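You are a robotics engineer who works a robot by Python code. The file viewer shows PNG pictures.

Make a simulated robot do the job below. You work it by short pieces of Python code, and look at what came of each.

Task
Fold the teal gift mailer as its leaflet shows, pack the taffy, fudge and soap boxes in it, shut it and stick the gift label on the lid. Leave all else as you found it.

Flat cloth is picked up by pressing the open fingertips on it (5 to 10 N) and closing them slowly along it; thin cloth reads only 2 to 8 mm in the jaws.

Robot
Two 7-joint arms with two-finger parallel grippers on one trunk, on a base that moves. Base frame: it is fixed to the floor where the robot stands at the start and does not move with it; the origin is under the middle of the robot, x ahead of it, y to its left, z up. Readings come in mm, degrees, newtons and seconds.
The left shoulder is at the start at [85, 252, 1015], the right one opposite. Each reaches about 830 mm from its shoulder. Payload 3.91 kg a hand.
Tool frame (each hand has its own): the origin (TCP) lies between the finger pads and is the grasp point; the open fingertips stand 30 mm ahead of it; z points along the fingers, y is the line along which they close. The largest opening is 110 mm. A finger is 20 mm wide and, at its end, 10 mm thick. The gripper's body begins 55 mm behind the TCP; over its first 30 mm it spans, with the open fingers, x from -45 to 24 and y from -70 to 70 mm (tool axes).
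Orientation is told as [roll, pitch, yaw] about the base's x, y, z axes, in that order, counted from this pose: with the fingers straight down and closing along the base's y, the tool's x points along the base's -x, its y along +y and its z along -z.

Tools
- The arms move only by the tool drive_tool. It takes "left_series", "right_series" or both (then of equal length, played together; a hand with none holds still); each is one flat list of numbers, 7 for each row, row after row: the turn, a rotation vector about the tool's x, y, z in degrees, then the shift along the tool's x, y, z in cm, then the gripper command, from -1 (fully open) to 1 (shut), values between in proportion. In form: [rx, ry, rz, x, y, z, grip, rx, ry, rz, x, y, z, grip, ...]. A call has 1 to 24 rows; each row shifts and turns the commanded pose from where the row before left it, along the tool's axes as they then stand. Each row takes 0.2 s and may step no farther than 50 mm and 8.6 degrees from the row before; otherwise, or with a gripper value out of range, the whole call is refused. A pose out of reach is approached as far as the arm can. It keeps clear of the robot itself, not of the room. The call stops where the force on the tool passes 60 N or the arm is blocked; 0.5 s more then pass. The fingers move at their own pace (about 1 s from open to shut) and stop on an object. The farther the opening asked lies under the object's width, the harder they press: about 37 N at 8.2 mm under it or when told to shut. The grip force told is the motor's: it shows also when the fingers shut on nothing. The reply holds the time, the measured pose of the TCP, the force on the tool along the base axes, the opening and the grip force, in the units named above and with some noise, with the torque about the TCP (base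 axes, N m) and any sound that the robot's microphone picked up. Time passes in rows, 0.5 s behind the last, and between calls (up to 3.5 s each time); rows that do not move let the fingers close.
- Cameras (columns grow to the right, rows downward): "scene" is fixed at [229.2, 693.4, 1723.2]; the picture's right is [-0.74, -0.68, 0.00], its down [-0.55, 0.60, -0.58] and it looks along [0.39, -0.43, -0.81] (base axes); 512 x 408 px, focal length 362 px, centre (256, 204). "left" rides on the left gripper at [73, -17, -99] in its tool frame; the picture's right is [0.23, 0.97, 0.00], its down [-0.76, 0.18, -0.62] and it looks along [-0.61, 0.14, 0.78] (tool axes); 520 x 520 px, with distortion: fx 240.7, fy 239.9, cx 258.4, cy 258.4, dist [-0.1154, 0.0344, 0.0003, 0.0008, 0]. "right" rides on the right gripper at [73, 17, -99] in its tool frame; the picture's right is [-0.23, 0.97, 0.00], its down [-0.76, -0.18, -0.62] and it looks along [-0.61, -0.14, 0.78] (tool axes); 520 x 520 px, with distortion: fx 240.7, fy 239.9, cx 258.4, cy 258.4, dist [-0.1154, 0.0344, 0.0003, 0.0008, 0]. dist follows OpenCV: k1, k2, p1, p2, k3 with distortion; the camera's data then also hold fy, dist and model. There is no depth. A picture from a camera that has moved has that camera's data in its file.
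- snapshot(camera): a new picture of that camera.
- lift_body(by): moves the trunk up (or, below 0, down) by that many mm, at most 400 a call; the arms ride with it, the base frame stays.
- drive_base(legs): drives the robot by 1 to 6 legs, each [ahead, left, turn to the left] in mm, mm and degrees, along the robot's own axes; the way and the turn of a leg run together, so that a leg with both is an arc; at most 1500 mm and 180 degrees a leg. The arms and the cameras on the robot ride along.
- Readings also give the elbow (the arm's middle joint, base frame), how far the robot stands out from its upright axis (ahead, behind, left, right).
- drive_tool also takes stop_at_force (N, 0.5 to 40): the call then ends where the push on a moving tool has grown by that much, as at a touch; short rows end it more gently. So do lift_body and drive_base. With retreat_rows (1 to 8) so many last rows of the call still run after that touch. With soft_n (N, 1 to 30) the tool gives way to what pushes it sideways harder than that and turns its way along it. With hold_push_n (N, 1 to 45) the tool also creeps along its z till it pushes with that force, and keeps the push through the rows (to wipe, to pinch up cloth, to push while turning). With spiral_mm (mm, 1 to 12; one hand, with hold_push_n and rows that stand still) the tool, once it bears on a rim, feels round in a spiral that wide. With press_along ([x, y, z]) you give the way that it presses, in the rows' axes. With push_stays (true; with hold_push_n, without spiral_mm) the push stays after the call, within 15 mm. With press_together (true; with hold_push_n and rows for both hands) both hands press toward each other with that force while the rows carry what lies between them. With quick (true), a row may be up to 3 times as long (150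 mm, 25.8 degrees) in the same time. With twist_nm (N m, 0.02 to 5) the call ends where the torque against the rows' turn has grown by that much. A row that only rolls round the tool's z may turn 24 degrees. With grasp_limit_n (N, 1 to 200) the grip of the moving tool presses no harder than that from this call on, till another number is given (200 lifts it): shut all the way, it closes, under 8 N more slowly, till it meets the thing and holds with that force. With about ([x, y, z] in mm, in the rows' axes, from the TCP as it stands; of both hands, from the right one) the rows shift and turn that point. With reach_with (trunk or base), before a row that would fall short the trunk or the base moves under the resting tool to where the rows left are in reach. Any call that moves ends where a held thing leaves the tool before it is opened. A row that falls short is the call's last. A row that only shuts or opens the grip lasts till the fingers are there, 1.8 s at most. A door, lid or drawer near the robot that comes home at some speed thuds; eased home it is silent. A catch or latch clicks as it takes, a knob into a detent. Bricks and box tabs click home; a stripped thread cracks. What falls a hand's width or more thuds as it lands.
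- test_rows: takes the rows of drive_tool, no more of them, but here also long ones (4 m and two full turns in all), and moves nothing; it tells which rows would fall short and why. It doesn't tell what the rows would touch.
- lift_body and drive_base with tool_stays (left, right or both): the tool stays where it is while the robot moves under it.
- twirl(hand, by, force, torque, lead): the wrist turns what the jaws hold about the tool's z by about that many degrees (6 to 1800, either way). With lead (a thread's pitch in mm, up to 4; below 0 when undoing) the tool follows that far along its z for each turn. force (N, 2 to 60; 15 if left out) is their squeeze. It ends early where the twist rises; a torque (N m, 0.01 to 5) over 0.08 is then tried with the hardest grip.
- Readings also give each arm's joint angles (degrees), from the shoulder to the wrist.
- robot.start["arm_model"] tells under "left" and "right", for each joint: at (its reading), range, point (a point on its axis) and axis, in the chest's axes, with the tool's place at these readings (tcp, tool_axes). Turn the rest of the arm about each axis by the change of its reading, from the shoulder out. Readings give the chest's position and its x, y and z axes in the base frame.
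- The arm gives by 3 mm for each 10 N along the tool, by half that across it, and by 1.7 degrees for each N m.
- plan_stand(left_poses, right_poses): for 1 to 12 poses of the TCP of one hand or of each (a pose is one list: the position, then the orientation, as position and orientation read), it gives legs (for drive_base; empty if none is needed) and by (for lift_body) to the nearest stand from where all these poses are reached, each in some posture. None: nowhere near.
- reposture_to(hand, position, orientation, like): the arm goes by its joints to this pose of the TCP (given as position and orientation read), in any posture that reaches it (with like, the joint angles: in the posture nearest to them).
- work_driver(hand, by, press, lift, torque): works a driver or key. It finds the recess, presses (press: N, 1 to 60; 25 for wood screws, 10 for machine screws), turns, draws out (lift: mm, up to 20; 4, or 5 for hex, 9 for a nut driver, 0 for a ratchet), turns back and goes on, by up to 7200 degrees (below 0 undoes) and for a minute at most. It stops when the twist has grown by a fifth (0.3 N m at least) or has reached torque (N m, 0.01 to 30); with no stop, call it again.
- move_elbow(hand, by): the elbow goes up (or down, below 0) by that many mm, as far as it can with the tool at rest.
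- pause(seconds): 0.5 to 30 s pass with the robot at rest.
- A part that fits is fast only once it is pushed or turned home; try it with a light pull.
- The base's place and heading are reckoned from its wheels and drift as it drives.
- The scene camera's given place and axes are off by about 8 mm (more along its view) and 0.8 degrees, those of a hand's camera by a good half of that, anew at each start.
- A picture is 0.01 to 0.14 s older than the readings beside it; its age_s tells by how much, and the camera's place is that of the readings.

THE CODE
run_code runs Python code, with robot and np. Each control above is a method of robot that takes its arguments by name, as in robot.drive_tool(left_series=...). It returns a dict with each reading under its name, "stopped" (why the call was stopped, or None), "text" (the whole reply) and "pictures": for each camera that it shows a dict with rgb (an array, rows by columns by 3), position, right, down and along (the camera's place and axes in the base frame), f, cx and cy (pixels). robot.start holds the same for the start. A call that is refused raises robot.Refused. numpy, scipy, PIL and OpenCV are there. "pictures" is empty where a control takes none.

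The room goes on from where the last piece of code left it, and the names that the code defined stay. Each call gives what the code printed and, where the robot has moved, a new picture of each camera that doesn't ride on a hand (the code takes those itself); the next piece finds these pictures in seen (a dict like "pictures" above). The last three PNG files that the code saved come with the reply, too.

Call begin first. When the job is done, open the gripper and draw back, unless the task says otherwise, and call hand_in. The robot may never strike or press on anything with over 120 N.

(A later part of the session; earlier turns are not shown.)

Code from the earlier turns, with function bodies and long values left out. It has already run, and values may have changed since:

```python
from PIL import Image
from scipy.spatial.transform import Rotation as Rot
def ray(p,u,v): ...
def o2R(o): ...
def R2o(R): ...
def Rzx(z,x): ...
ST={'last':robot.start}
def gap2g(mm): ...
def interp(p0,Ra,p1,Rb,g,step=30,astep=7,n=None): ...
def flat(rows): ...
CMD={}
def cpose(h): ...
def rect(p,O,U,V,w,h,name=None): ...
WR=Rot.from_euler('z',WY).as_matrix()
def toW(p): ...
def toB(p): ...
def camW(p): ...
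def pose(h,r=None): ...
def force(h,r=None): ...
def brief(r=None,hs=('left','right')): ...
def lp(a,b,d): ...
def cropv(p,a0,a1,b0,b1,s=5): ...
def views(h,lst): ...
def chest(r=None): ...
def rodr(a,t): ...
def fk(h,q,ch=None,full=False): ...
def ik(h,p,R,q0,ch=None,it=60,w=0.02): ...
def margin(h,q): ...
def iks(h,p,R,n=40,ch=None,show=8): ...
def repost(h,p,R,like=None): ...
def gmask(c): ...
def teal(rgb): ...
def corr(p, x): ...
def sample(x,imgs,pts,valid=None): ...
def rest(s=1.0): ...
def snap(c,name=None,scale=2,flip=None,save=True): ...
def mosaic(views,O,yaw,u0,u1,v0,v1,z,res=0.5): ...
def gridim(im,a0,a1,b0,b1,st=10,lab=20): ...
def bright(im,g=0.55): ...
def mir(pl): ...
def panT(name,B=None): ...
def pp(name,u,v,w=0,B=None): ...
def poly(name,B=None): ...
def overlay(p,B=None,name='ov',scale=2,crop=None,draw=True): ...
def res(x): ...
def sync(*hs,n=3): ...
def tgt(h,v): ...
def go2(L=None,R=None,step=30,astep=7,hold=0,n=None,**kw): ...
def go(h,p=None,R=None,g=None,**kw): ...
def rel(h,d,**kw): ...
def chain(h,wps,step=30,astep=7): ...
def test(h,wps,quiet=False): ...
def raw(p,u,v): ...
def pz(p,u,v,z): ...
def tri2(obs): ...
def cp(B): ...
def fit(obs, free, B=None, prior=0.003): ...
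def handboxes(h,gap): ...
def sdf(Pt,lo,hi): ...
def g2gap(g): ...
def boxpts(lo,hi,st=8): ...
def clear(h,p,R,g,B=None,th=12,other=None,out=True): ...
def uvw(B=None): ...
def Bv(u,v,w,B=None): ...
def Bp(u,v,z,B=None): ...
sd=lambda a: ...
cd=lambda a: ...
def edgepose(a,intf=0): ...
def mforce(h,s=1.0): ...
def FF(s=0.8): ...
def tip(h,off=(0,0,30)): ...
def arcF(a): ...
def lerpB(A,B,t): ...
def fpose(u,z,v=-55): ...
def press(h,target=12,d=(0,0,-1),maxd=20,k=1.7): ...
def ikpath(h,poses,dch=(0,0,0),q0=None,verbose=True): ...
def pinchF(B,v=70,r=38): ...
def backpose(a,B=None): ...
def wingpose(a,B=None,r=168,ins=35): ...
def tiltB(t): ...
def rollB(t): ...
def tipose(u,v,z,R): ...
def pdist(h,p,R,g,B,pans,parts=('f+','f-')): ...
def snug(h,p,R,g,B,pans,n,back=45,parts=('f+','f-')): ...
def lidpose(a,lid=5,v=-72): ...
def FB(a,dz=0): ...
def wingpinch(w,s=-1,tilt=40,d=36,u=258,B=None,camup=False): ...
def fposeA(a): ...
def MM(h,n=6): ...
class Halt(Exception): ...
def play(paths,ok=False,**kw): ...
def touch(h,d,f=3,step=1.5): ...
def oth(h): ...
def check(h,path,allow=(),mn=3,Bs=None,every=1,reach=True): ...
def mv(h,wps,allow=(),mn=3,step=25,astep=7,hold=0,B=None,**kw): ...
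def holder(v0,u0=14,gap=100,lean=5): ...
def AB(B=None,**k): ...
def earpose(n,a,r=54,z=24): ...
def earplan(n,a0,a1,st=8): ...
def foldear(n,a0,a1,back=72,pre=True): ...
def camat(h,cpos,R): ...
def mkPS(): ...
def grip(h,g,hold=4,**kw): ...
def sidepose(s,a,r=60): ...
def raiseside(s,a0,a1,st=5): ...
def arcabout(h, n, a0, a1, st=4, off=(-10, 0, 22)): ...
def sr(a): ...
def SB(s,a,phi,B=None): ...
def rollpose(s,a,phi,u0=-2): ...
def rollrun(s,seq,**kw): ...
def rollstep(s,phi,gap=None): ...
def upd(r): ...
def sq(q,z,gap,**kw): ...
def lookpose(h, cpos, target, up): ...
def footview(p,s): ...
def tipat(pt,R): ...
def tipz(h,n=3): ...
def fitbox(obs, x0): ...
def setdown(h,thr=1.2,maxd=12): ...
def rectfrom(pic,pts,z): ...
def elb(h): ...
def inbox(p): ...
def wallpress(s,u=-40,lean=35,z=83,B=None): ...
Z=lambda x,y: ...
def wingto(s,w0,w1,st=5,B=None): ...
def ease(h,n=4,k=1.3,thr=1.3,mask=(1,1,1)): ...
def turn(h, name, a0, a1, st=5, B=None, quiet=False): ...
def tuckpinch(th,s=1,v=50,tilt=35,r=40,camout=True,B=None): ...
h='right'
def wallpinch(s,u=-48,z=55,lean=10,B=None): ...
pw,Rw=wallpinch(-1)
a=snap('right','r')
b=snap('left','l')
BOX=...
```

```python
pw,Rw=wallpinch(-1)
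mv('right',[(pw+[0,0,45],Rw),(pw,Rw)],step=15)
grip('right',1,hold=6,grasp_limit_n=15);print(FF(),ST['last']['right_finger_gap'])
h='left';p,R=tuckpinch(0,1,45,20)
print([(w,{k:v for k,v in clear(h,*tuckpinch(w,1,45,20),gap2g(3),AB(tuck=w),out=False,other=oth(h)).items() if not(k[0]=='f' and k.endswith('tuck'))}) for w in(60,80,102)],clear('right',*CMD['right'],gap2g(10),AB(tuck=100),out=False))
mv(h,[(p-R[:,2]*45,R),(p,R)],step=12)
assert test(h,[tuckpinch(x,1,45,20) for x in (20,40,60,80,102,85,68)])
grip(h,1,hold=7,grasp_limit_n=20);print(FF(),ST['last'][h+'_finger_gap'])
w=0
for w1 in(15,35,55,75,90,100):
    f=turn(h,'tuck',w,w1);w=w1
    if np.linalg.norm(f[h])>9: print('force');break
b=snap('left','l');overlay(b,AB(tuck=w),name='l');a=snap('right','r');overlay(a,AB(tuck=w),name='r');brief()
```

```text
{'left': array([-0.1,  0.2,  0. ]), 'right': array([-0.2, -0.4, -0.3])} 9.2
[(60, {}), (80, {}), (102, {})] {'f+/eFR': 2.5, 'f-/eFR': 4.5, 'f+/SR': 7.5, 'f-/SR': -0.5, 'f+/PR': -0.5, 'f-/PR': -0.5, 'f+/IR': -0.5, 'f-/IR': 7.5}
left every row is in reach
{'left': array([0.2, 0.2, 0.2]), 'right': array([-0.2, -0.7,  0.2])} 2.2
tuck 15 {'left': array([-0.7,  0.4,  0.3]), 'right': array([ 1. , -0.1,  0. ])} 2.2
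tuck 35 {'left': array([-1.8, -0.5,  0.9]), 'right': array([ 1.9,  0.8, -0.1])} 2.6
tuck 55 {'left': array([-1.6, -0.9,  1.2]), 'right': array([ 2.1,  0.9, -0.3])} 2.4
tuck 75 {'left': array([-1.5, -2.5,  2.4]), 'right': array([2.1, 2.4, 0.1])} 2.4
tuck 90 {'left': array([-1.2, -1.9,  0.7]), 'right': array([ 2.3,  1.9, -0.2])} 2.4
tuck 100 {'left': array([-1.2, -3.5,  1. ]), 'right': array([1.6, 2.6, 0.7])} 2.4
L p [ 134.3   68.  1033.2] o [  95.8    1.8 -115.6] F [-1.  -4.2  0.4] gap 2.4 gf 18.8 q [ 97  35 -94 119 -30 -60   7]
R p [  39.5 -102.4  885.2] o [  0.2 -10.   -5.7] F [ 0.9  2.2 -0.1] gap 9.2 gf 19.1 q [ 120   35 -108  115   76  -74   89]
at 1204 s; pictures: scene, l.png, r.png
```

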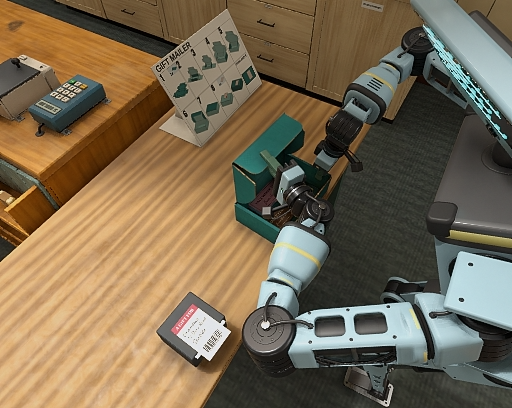

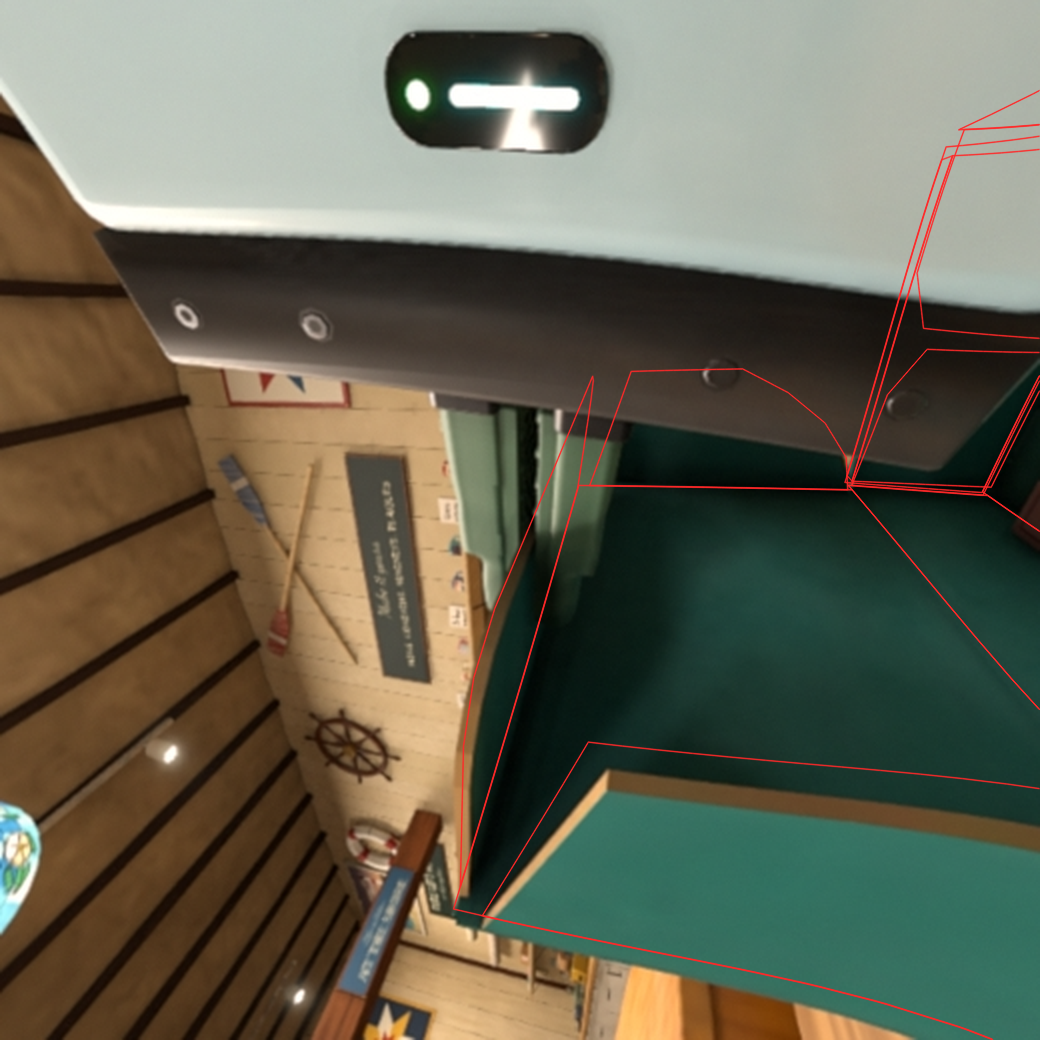

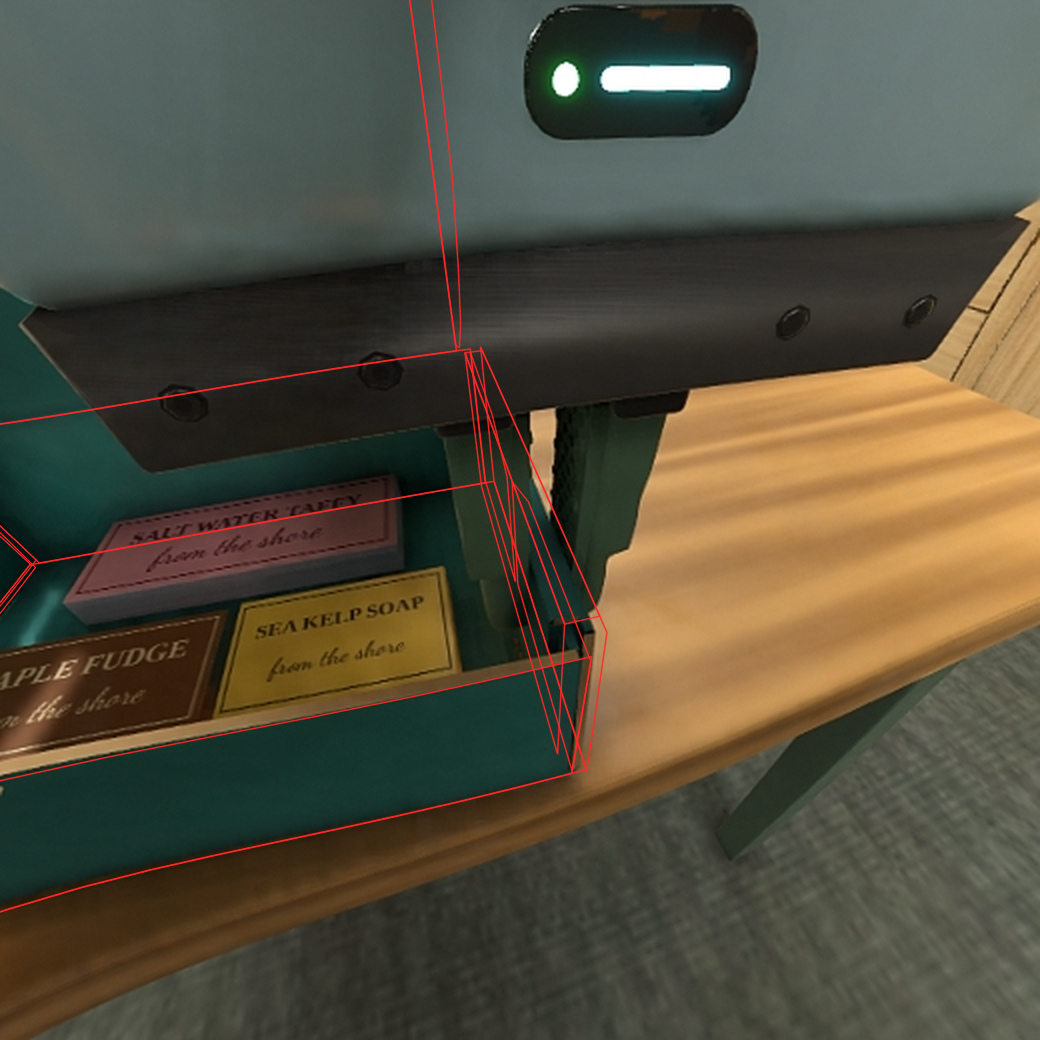

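```python
h='left'
turn(h,'tuck',100,70)
grip(h,gap2g(30),hold=4);print(FF(0.6))
p,R=CMD[h];go(h,p-R[:,2]*60,step=15)
BOX['a']['tuck']=67
Rl=uvw()@o2R([0,-35,0])
mv(h,[(Bp(-70,130,250),None),(camat(h,Bp(-190,117,230),Rl),Rl)])
grip(h,-1,hold=4,grasp_limit_n=200)
b=snap('left','l');overlay(b,name='l');brief()
```

```text
tuck 70 {'left': array([ 0.3, -2.7,  0. ]), 'right': array([1.2, 2.6, 1.2])} 2.4
{'left': array([-0.1,  0.1, -0.1]), 'right': array([ 0.2,  0.6, -0.3])}
L p [ 44.2 154.9 989.8] o [ -0.2 -34.9  -5.2] F [ 0.3 -0.2 -0.2] gap 109.7 gf 0.0 q [  92   35  -65  131   46 -103   74]
R p [  39.4 -102.8  885. ] o [  0.1 -10.1  -5.7] F [0.  0.  0.2] gap 9.2 gf 18.6 q [ 120   35 -108  115   76  -74   89]
at 1216 s; pictures: scene, l.png
```

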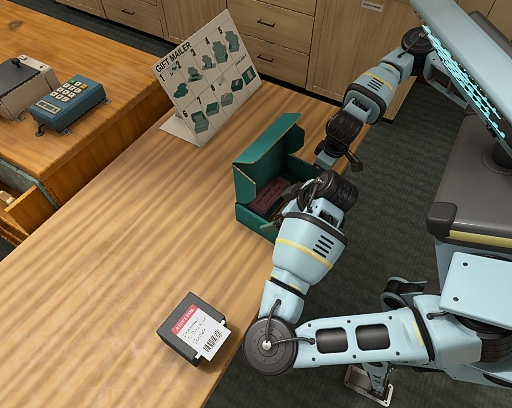

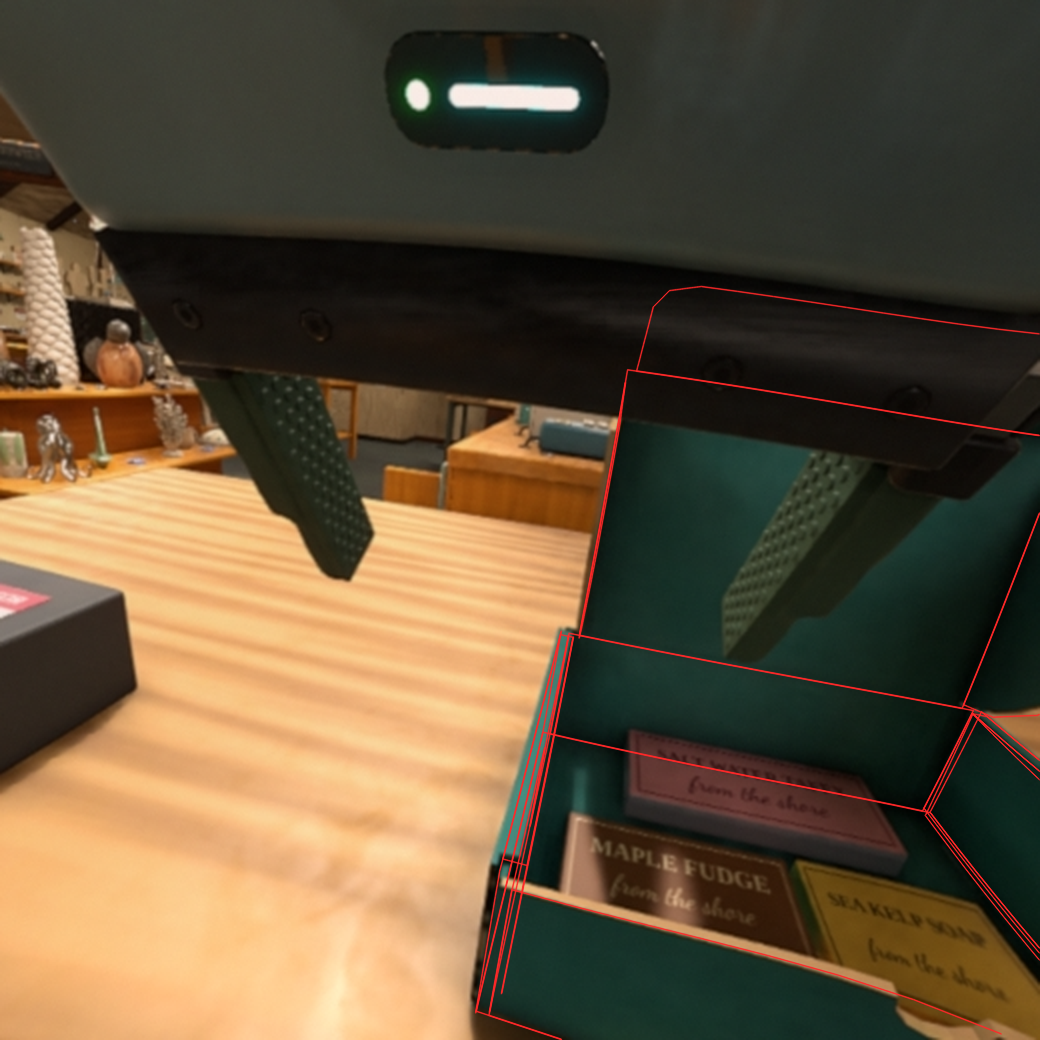

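```python
im=overlay(b,name=None,scale=6,draw=False)[1200:2760,1400:2000]
Image.fromarray(bright(im,0.7)).save('z.png')
```

```text
at 1216 s; pictures: z.png
```

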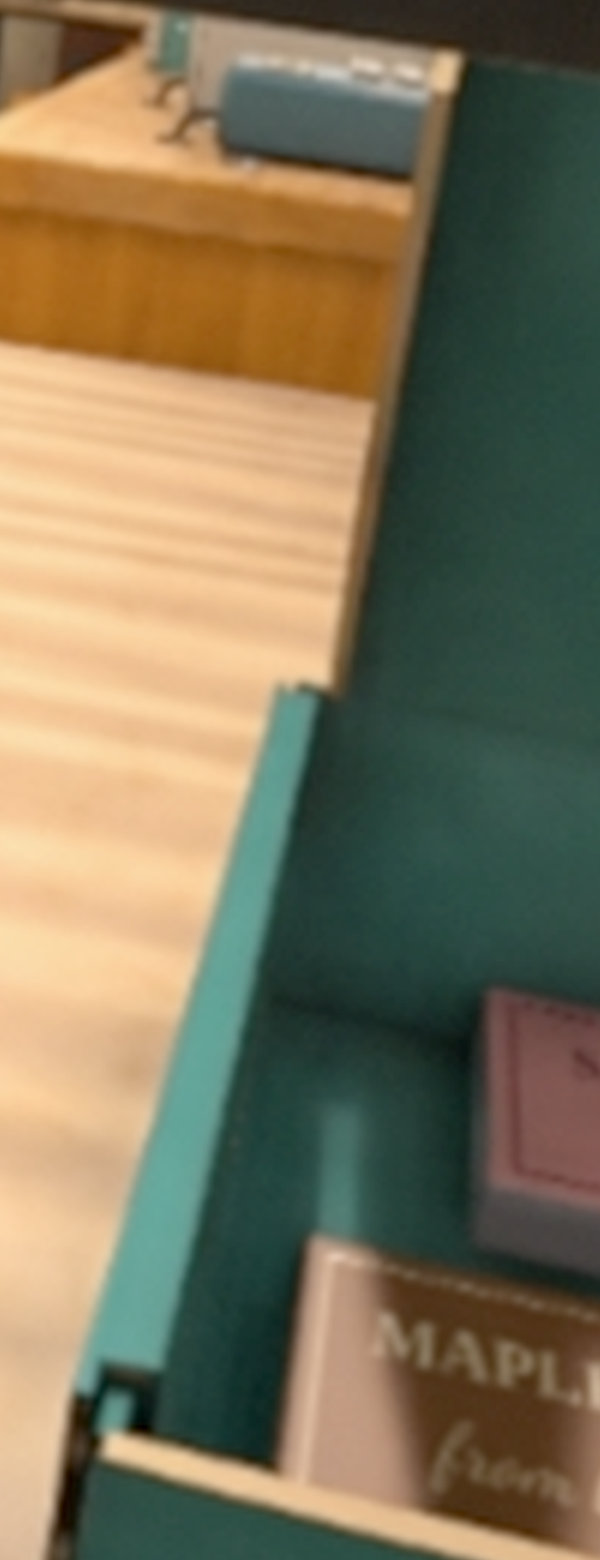

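```python
Z=lambda x,y:((x+1400)/3,(y+1200)/3)
for nm,(x,y),uz in (('wall in front',(163,1368),(-78,82)),('wall in back',(319,695),(78,82)),('wall out front',(77,1392),(-82,81)),('wall out back',(280,685),(82,81)),('wing 168',(339,693),(62,88)),('wing 230',(375,490),(16,152)),('wing 289',(444,92),(20,213))):
    o,d=ray(b,*raw(b,*Z(x,y)));U=uvw();o=U.T@(o-Bp(0,0,0));d=U.T@d
    t=np.hypot(uz[0]-o[0],uz[1]-o[2])/np.hypot(d[0],d[2]);print(nm,(o+t*d).round(1))
```

```text
wall in front [-77.3 122.8  82.5]
wall in back [ 78.6 120.9  83.1]
wall out front [-81.7 131.   81.2]
wall out back [ 82.3 129.2  81.6]
wing 168 [ 64.2 117.1  92.1]
wing 230 [ 15.9 118.1 151.6]
wing 289 [ 19.9 118.5 210.6]
at 1216 s; pictures: none, as the robot has not moved
```

```python
h='right'
grip(h,gap2g(34),hold=4,grasp_limit_n=200)
mv('left',[(Bp(-80,260,230),uvw()@o2R([0,-15,0]))])
mv(h,[(CMD[h][0]+Bv(-15,0,55),None),(camat(h,Bp(-200,-117,230),Rl),Rl)])
grip(h,-1,hold=4)
a=snap('right','r');overlay(a,name='r')
im=overlay(a,name=None,scale=6,draw=False)[1200:2760,1240:1840]
Image.fromarray(bright(im,0.7)).save('z.png')
```

```text
at 1223 s; pictures: scene, r.png, z.png
```

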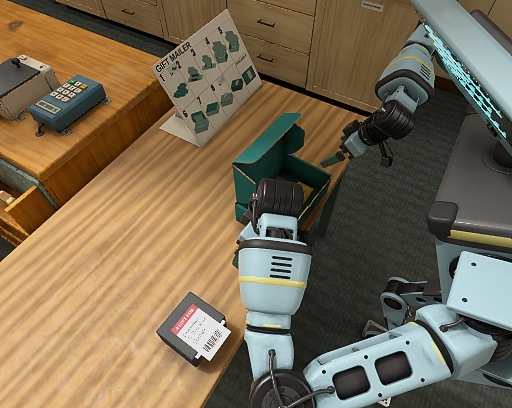

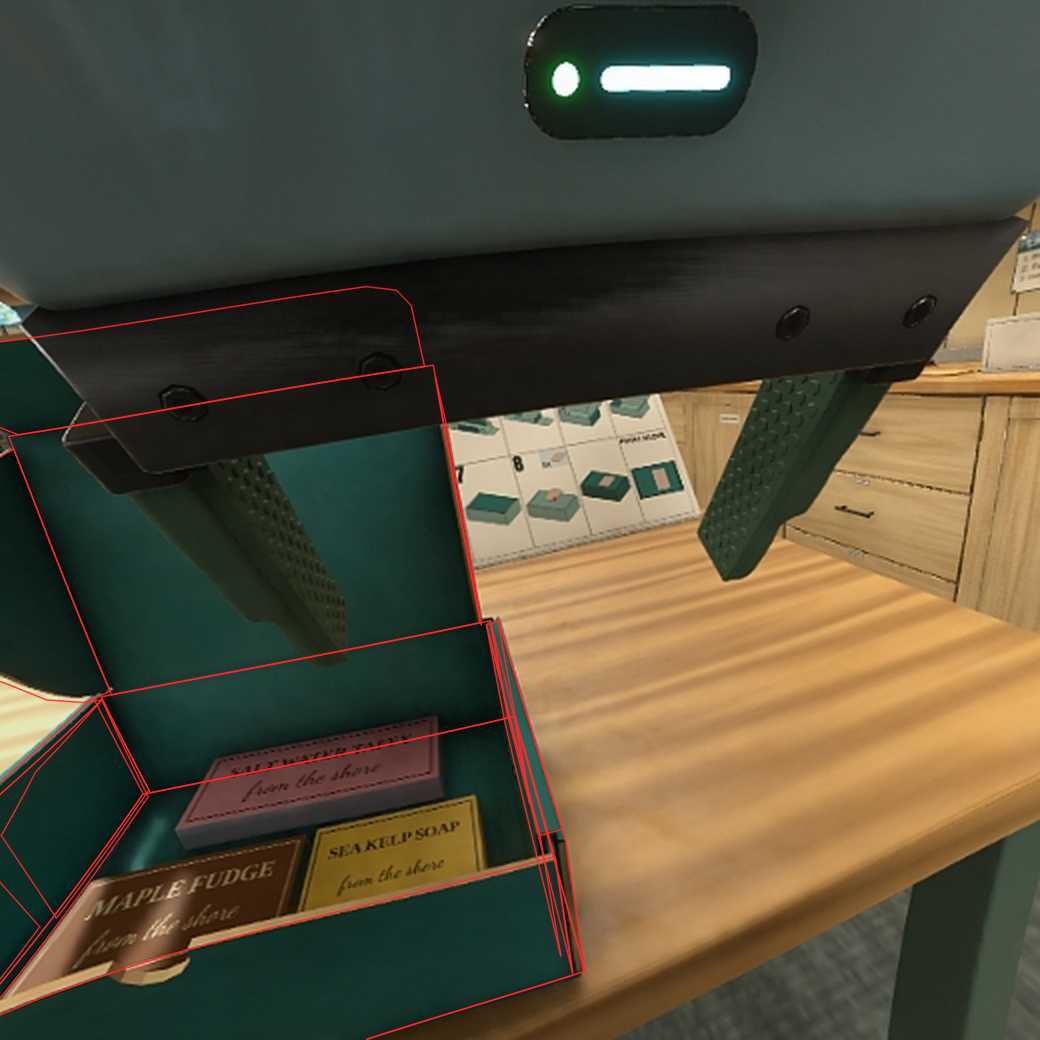

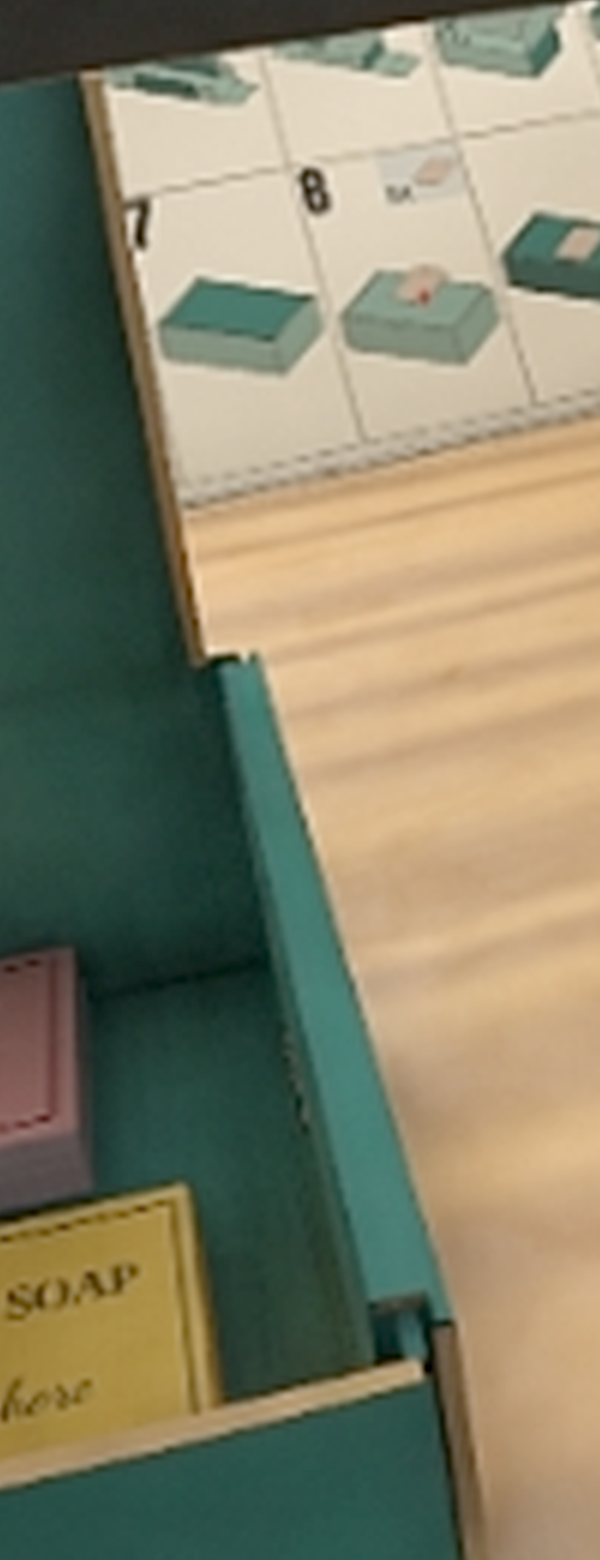

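```python
BOX=fit([(a,'SR',82.5,-207,(255+1240)/3,(652+1200)/3,-1.5),(a,'SR',-82.5,-207,(452+1240)/3,(1322+1200)/3,-1.5),(a,'F',-160.5,-123.5,(420+1240)/3,(1368+1200)/3,0),(a,'floor',-82.5,-130,583,972,-1.5),(a,'SL',82.5,207,97,693,-1.5),(a,'wR',289,-187,(92+1240)/3,(88+1200)/3,0),
 (b,'SL',82.5,207,(280+1400)/3,(685+1200)/3,-1.5),(b,'SL',-82.5,207,(77+1400)/3,(1392+1200)/3,-1.5),(b,'F',-160.5,123.5,(103+1400)/3,(1443+1200)/3,0),(b,'wL',289,187,(444+1400)/3,(92+1200)/3,0)],['x','y','yaw','F','lid'],prior=0.02)
def ev(al): return np.array([-sd(al),0,cd(al)])
def nv(al): return np.array([cd(al),0,sd(al)])
def lidpose(al,tau=62,a0=93.5,gap=110,v0=35,psi=None,B=None):
    psi=max(48,al-12) if psi is None else psi
    z=-nv(psi)*cd(tau)-np.array([0,1.,0])*sd(tau);y=-ev(psi);x=np.cross(y,z);R=np.c_[x,y,z]
    if x[2]<0: R=R@np.diag([-1.,-1,1])
    sy=np.sign(R[:,1]@ev(psi));cs=np.array([[xx,sy*yy,30] for xx in(-10,10) for yy in(gap/2,gap/2+10)])@R.T
    c=cs[np.argmin(cs@nv(al))];ref=R@np.array([-10,sy*gap/2,30])
    H=np.array([82,v0,80.]);p=H+a0*ev(al)+1.5*nv(al)-ref;p=p+nv(al)*((ref-c)@nv(al))
    return Bp(*p,B),uvw(B)@R
def pushpose(u,z,v=30,pitch=8,B=None):
    R=uvw(B)@o2R([0,-90+pitch,0]);return tipat(Bp(u,v,z,B),R),R
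for al in(-4,15,35,50,60,66,78,90):
    p,R=lidpose(al);print(al,inbox(p),(p-R[:,2]*190).round(),R2o(R).round(),clear('left',p,R,-1,AB(lid=al,tuck=67 if al<55 else 95),out=False))
for u,z,al,th in((-90,45,30,67),(-125,112,60,67),(-81,94,60,102),(-81,94,68,98)):
    p,R=pushpose(u,z);print((p-R[:,2]*190).round(),clear('right',p,R,gap2g(60),AB(lid=al,tuck=th),out=False,other=(*lidpose(al),-1)))
def W2B(p,R): return [float(x) for x in np.r_[toB(p),R2o(WR@R)]]
r=robot.plan_stand(left_poses=[W2B(*lidpose(al)) for al in(-10,30,60,90)],right_poses=[W2B(*pushpose(*x)) for x in((-95,45),(-135,112),(-81,94))]);print(r['text'])
print(ST['last']['stands out'],ST['last']['robot x, y, heading'])
```

```text
{'x': 107.0, 'y': 15.9, 'yaw': -5.9, 'F': 85.8, 'lid': -1.4} res [-0.3 -0.1 -0.2  0.8  2.  -1.1 -0.6 -0.7  2.1 -1.2 -0.3  0.6  0.8  0.1  0.6  1.7 -3.1 -0.3 -0.6 -0.7]
-4 [154.  57. 153.] [ 343.  217. 1019.] [ 62.  41. 136.] {'f+/lid': 0.0, 'body/lid': 7.7, 'body/wL': 7.7}
15 [121.  57. 152.] [ 310.  221. 1019.] [ 62.  41. 136.] {'f+/lid': 0.8, 'body/lid': 9.9, 'body/wL': 9.9}
35 [ 88.  57. 139.] [ 277.  224. 1005.] [ 62.  41. 136.] {'f+/lid': 0.2, 'body/lid': 11.7, 'body/wL': 11.7}
50 [ 68.  57. 121.] [257. 226. 988.] [ 62.  41. 136.] {'f-/B': 9.8, 'body/B': 6.3, 'f+/lid': 0.1, 'body/lid': 10.4, 'body/eBL': 7.7, 'body/SL': 5.7, 'body/PL': 8.4, 'body/IL': 10.1, 'body/wL': 10.5}
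60 [ 58.  57. 108.] [247. 227. 975.] [ 62.  41. 136.] {'f-/B': 0.8, 'body/B': -3.1, 'f+/lid': 0.5, 'body/lid': 2.7, 'body/eBL': -2.4, 'body/SL': -7.7, 'body/PL': -6.1, 'body/IL': 0.8, 'body/wL': 2.9}
66 [ 55.  57. 106.] [237. 228. 978.] [ 57.  46. 132.] {'f-/B': 3.1, 'body/B': -3.1, 'f+/lid': 0.5, 'body/lid': 2.7, 'body/eBL': -2.3, 'body/SL': -7.6, 'body/PL': -6.4, 'body/IL': 0.7, 'body/wL': 2.9}
78 [50. 57. 99.] [216. 230. 981.] [ 43.  54. 121.] {'f-/B': 8.1, 'body/B': -3.1, 'f+/lid': 0.5, 'body/lid': 2.7, 'body/eBL': -2.2, 'body/SL': -7.6, 'body/PL': -6.7, 'body/IL': 0.3, 'body/wL': 2.9}
90 [47. 57. 92.] [196. 232. 980.] [ 24.  60. 105.] {'body/B': -3.1, 'f+/lid': 0.5, 'body/lid': 2.7, 'body/eBL': -2.2, 'body/SL': -7.5, 'body/PL': -7.1, 'body/IL': -0.0, 'body/wL': 2.9}
[-196.   78.  876.] {'f+/F': 1.3, 'f-/F': 1.3}
[-231.   81.  943.] {'f+/tuck': 6.8, 'f-/tuck': 6.8}
[-187.   77.  925.] {'f+/F': 3.5, 'f-/F': 3.5, 'f+/tuck': 0.2, 'f-/tuck': 0.2}
[-187.   77.  925.] {'f+/F': 3.5, 'f-/F': 3.5, 'f+/tuck': 0.3, 'f-/tuck': 0.3}
legs: [[75.0, 225.0, 0.0], [0.0, 0.0, -60.0]]
by: 0.0
[502.0, 286.0, 575.0, 504.0] [97.4, 55.3, 11.7]
at 1223 s; pictures: scene
```

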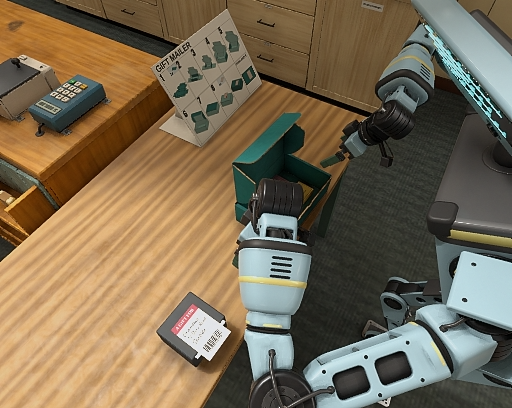

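```python
import functools
lidpose.__defaults__=(50,93.5,110,25,None,None)
for al in(-4,35,60,90):
    p,R=lidpose(al);print(al,inbox(p),(p-R[:,2]*190).round(),clear('left',p,R,-1,AB(lid=al,tuck=67 if al<55 else 95),out=False))
mv('right',[(np.array([-10,-260,1060.]),o2R([0,-15,0])),(np.array([-20,-280,1150.]),o2R([0,-15,0]))])
mv('left',[(np.array([-20,330,1150.]),o2R([0,-15,0]))])
r=upd(robot.drive_base(legs=[[60,300,0],[0,0,-35]]));print(r['stopped']);sync();print(chest()[0],chest()[1][:,0]);brief()
```

```text
-4 [157.  42. 156.] [ 364.  177. 1047.] {'f+/lid': 0.8}
35 [ 90.  42. 142.] [ 298.  184. 1033.] {'f+/lid': 1.0}
60 [ 61.  42. 111.] [ 268.  187. 1002.] {'f-/B': 0.4, 'body/B': 8.4, 'f+/lid': 1.3, 'body/lid': 8.4, 'body/wL': 9.8}
90 [48. 42. 96.] [ 199.  194. 1016.] {'body/B': 8.4, 'f+/lid': 1.3, 'body/lid': 8.4, 'body/PL': 11.8, 'body/IL': 11.8, 'body/wL': 9.8}
None
[-327.8  305.3 1159.9] [ 0.7 -0.5 -0.4]
L p [ 138.9  340.4 1149.9] o [ -0.3 -15.1 -35.2] F [-0.5 -0.4 -0.3] gap 109.7 gf 0.1 q [ 125   64  -64  125  101 -108   62]
R p [-210.8 -157.8 1149.9] o [ -0.  -14.8 -35.1] F [ 0.5 -0.2 -0.8] gap 110.2 gf 0.1 q [153  68 -96 125 105 -98  57]
at 1234 s; pictures: scene
```

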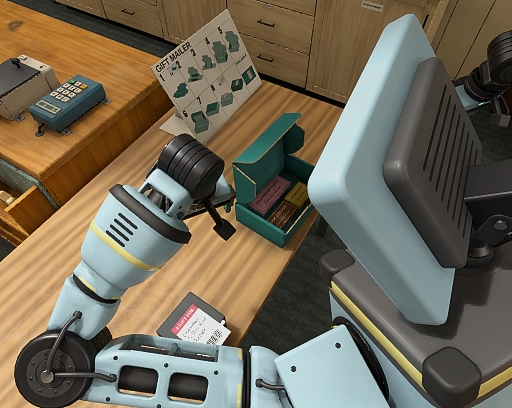

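```python
h='left'
p,R=lidpose(-12)
print(np.degrees(Rot.from_matrix(CMD[h][1].T@R).magnitude()),Rot.from_matrix(CMD[h][1].T@R).as_rotvec(degrees=True))
test(h,[(p+Bv(0,120,90),R),(p,R)]+[lidpose(al) for al in(0,20,40,60,75,90)])
h='right'
test(h,[pushpose(-130,160),pushpose(-110,45),pushpose(-90,45),pushpose(-135,60),pushpose(-135,112),pushpose(-81,94),pushpose(-120,94)])
```

```text
153.21104404989563 [  10.7   80.7 -129.8]
left every row is in reach
right right hand would fall short: row 1, 2, 3, 4, 5, 6, 7 (row 1: joint 4 at its end (1 is at the shoulder); short by 230.0 mm and 50.0 degrees; another posture of the arm reaches the last pose; with reach_with the robot looks for a place from which the rows are in reach)
at 1234 s; pictures: scene
```

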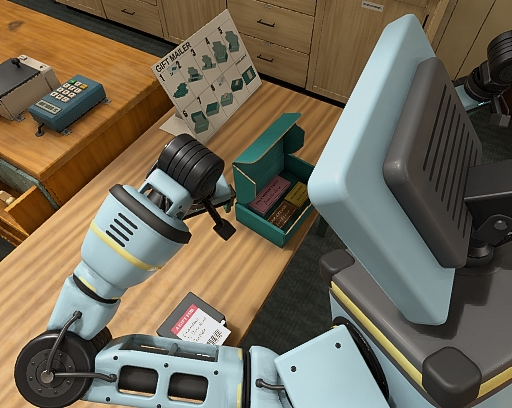

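```python
h='right'
for pitch,v in((8,30),(8,0),(15,0)):
    wps=[(np.array([-80,-170,980.]),o2R([0,-25,-25])),(Bp(-150,-60,110),uvw()@o2R([0,-55,0])),pushpose(-125,80,v,pitch),pushpose(-110,45,v,pitch),pushpose(-90,45,v,pitch),pushpose(-135,60,v,pitch),pushpose(-135,112,v,pitch),pushpose(-81,94,v,pitch),pushpose(-120,94,v,pitch)]
    print(pitch,v);test(h,wps)
ikpath(h,wps);
p,R=lidpose(-12)
ikpath('left',[(p+Bv(0,120,90),R),(p,R)]+[lidpose(al) for al in(0,20,40,60,75,90)]);
```

```text
8 30
right every row is in reach
8 0
right every row is in reach
15 0
right every row is in reach
   r [ 130   56 -108  119   74  -66   57] err 0 margin 25 elbow [-439. -242. 1196.]
   r [ 108   49 -110  135   10  -58   86] err 0 margin 9 elbow [-395. -237. 1108.]
   r [  89   41 -110  132  -30  -68   97] err 0 margin 11 elbow [-376. -208. 1020.]
   r [  86   38 -111  125  -33  -66  101] err 0 margin 19 elbow [-368. -198. 1004.]
   r [  87   36 -110  122  -31  -64  101] err 0 margin 22 elbow [-355. -195. 1006.]
   r [  86   41 -112  131  -34  -68   99] err 0 margin 13 elbow [-383. -205. 1009.]
   r [  91   43 -109  138  -26  -71   94] err 0 margin 6 elbow [-380. -215. 1034.]
   r [  92   37 -107  127  -23  -66   97] err 0 margin 17 elbow [-348. -204. 1031.]
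   r [  90   41 -109  133  -27  -69   96] err 0 margin 10 elbow [-372. -210. 1027.]
   l [106  40 -72  55 137 -81 150] err 0 margin 21 elbow [ 163.  504. 1114.]
   l [104   9 -74  11 135 -85 133] err 1 margin 8 elbow [ 114.  333. 1095.]
   l [101  21 -74  37 135 -75 143] err 0 margin 28 elbow [ 140.  395. 1079.]
   l [ 98  27 -75  55 134 -66 150] err 0 margin 22 elbow [ 148.  436. 1068.]
   l [ 96  31 -76  65 132 -60 153] err 0 margin 19 elbow [ 149.  458. 1057.]
   l [ 93  32 -77  70 131 -55 153] err 0 margin 18 elbow [ 146.  468. 1043.]
   l [ 95  36 -82  81 120 -44 155] err 0 margin 17 elbow [ 151.  485. 1056.]
   l [100  38 -90  89 104 -34 161] err 0 margin 10 elbow [ 157.  494. 1074.]
at 1234 s; pictures: scene
```

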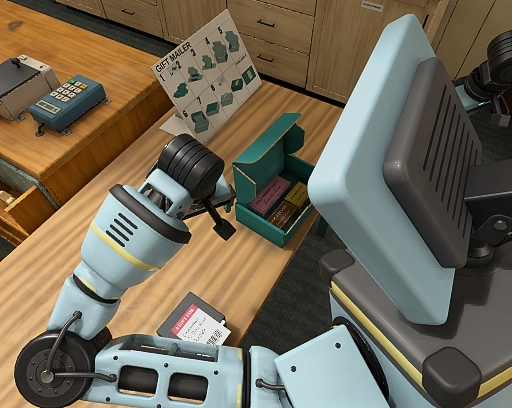

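```python
h='right';grip(h,gap2g(70),hold=2,grasp_limit_n=200)
mv(h,[(np.array([-80,-170,980.]),o2R([0,-25,-25])),(Bp(-150,-60,110),uvw()@o2R([0,-55,0]))])
a0=snap('right','r0')
mv(h,[pushpose(-125,80,20)])
h='left';p,R=lidpose(-12)
mv(h,[(p+Bv(0,130,110),R),(p+Bv(0,60,50),R)])
sync();a=snap('right','r');b=snap('left','l');brief()
```

```text
L p [ 288.1  100.7 1004.7] o [ 54.4  34.7 122.6] F [-0.2 -0.1 -0.2] gap 109.7 gf 0.1 q [104  30 -74  45 137 -78 146]
R p [-45.3  52.6 883.9] o [  0.1 -82.1  -6.1] F [-0.2 -0.2  0. ] gap 70.1 gf 0.0 q [  83   38 -110  129  -42  -71   99]
at 1247 s; pictures: scene, r0.png, r.png, l.png
```

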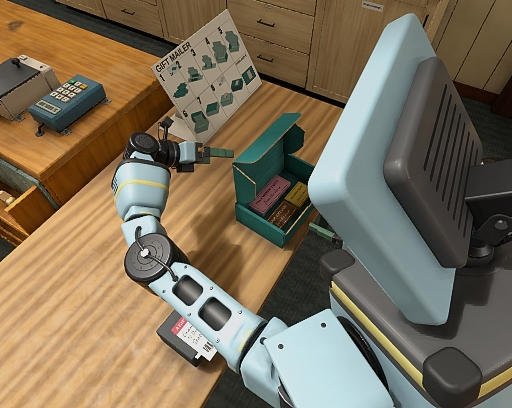

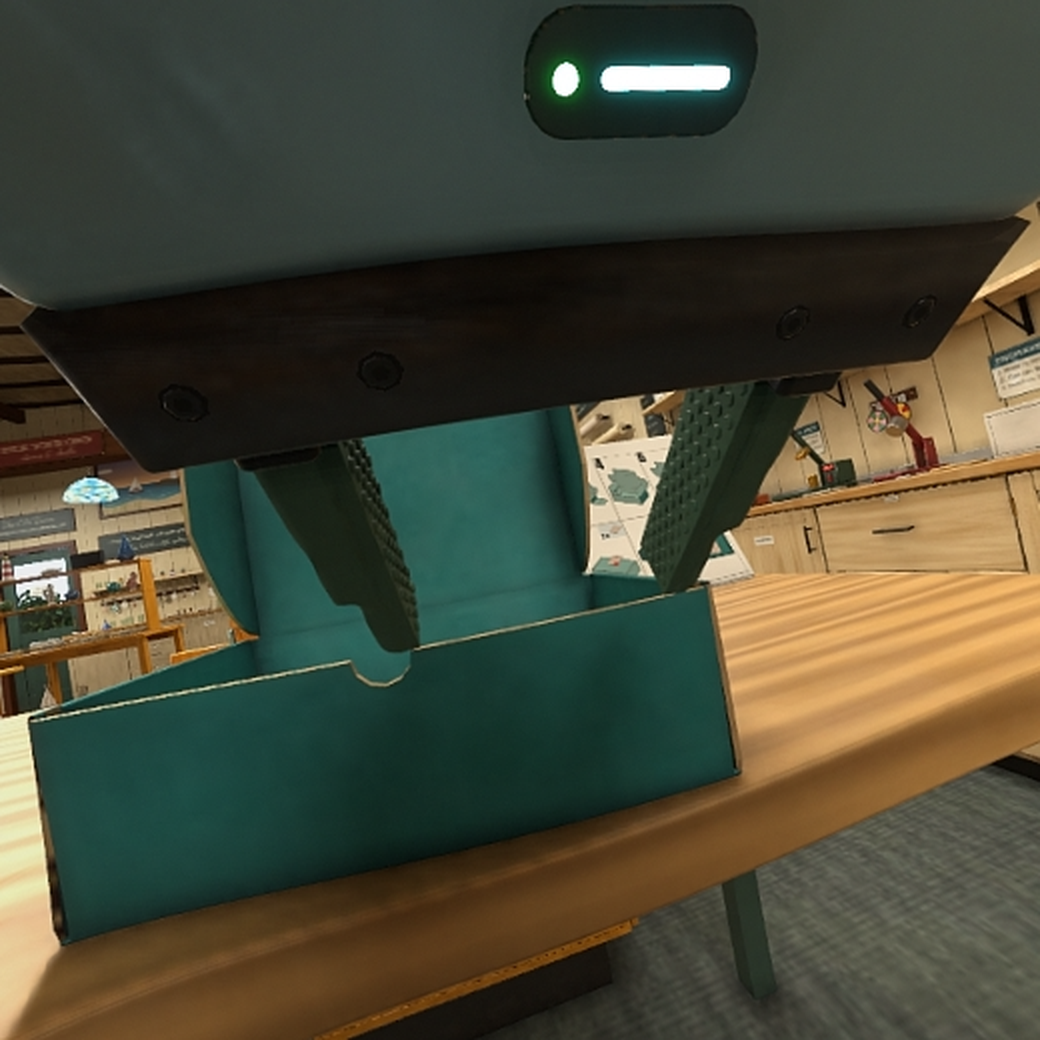

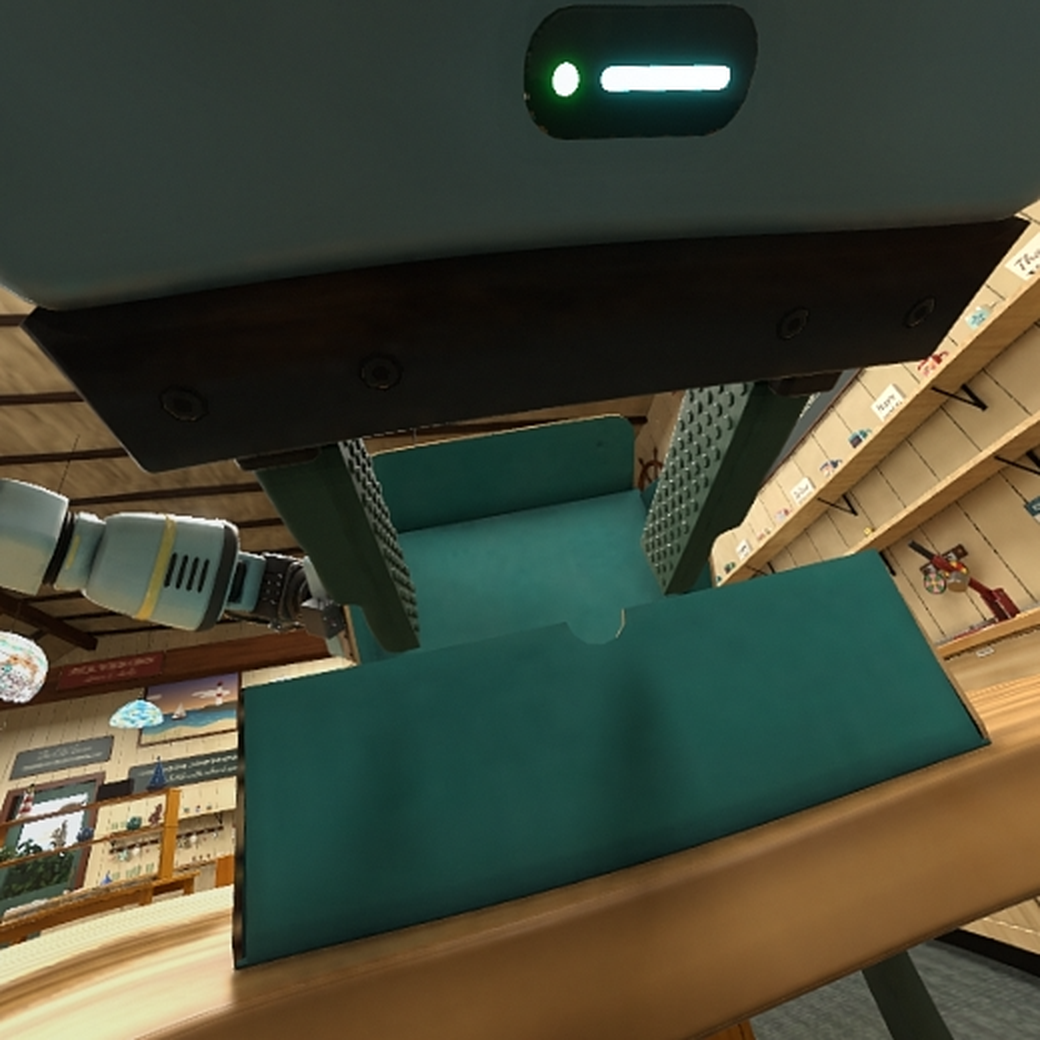

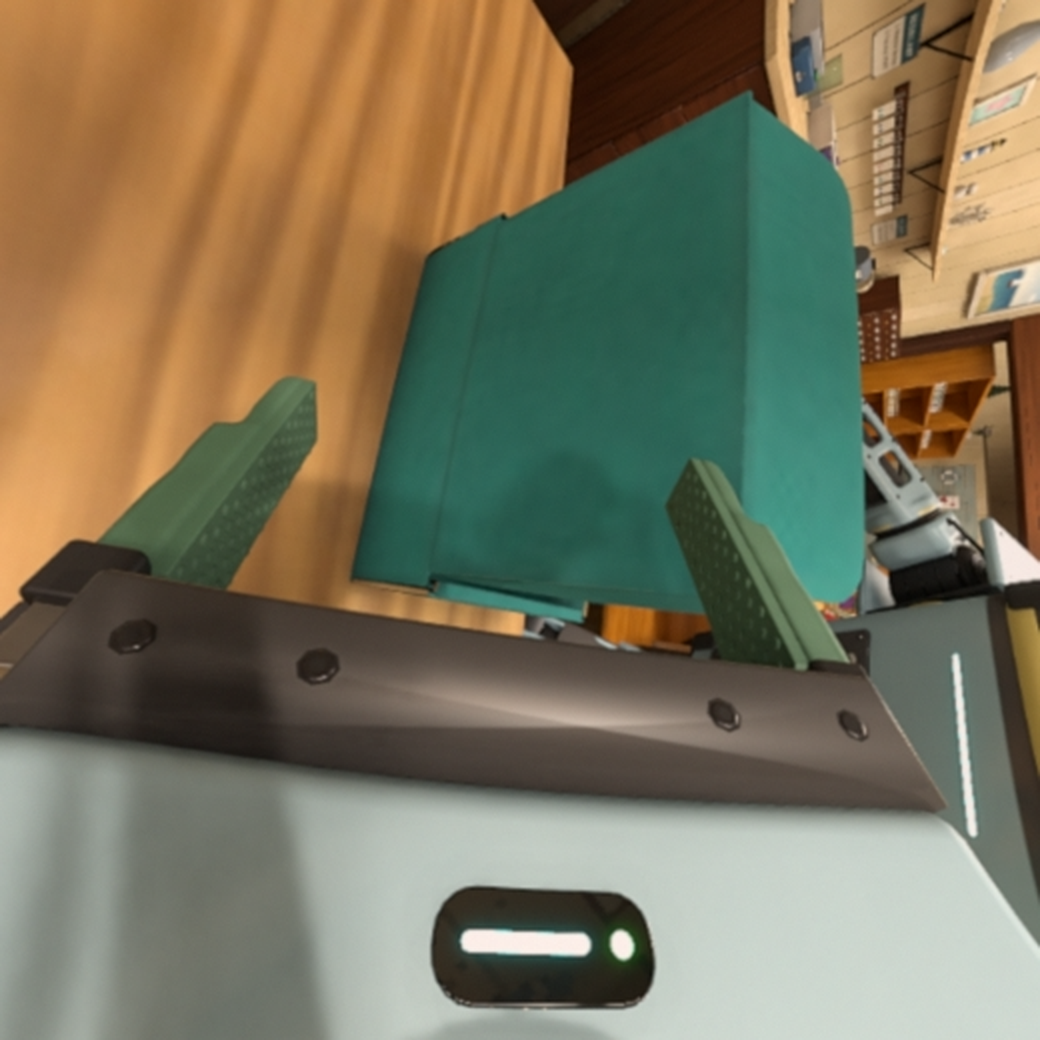

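```python
BOX=fit([(a0,'F',-160.5,123.5,34,722,-1.5),(a0,'F',-160.5,-123.5,707,588,-1.5),(a0,'floor',-82.5,130,61,945,-1.5),(a0,'floor',-82.5,-130,741,772,-1.5),
 (a,'F',-160.5,123.5,245,688,-1.5),(a,'F',-160.5,-123.5,873,550,-1.5),(a,'floor',-82.5,130,234,967,-1.5),(a,'floor',-82.5,-130,990,743,-1.5),(a,'tuck',395,-94,603,416,1.5),(a,'tuck',321,-112,638,489,1.5),
 (b,'lid',321,-117,751,92,-1.5),(b,'B',160.5,-123.5,503,215,-1.5),(b,'B',160.5,123.5,431,583,-1.5),(b,'floor',82.5,130,352,582,-1.5)],['x','y','yaw','F','B','lid','tuck'],prior=0.02)
overlay(a,name='r');overlay(b,name='l')
```

```text
{'x': 106.9, 'y': 10.2, 'yaw': -6.5, 'F': 84.6, 'B': 93.7, 'lid': -6.6, 'tuck': 29.6} res [ 1.3 -2.4  2.1 -1.4 -0.2 -1.3 -0.2 -0.7 -3.5 -0.4 -0.3 -0.3 -1.7 -3.1 -0.9 -1.1  3.5  3.4  2.5  0.9 -0.3 -1.2 -0.3  1.3 -0.  -1.2 -4.1 -1.3]
at 1247 s; pictures: r.png, l.png
```

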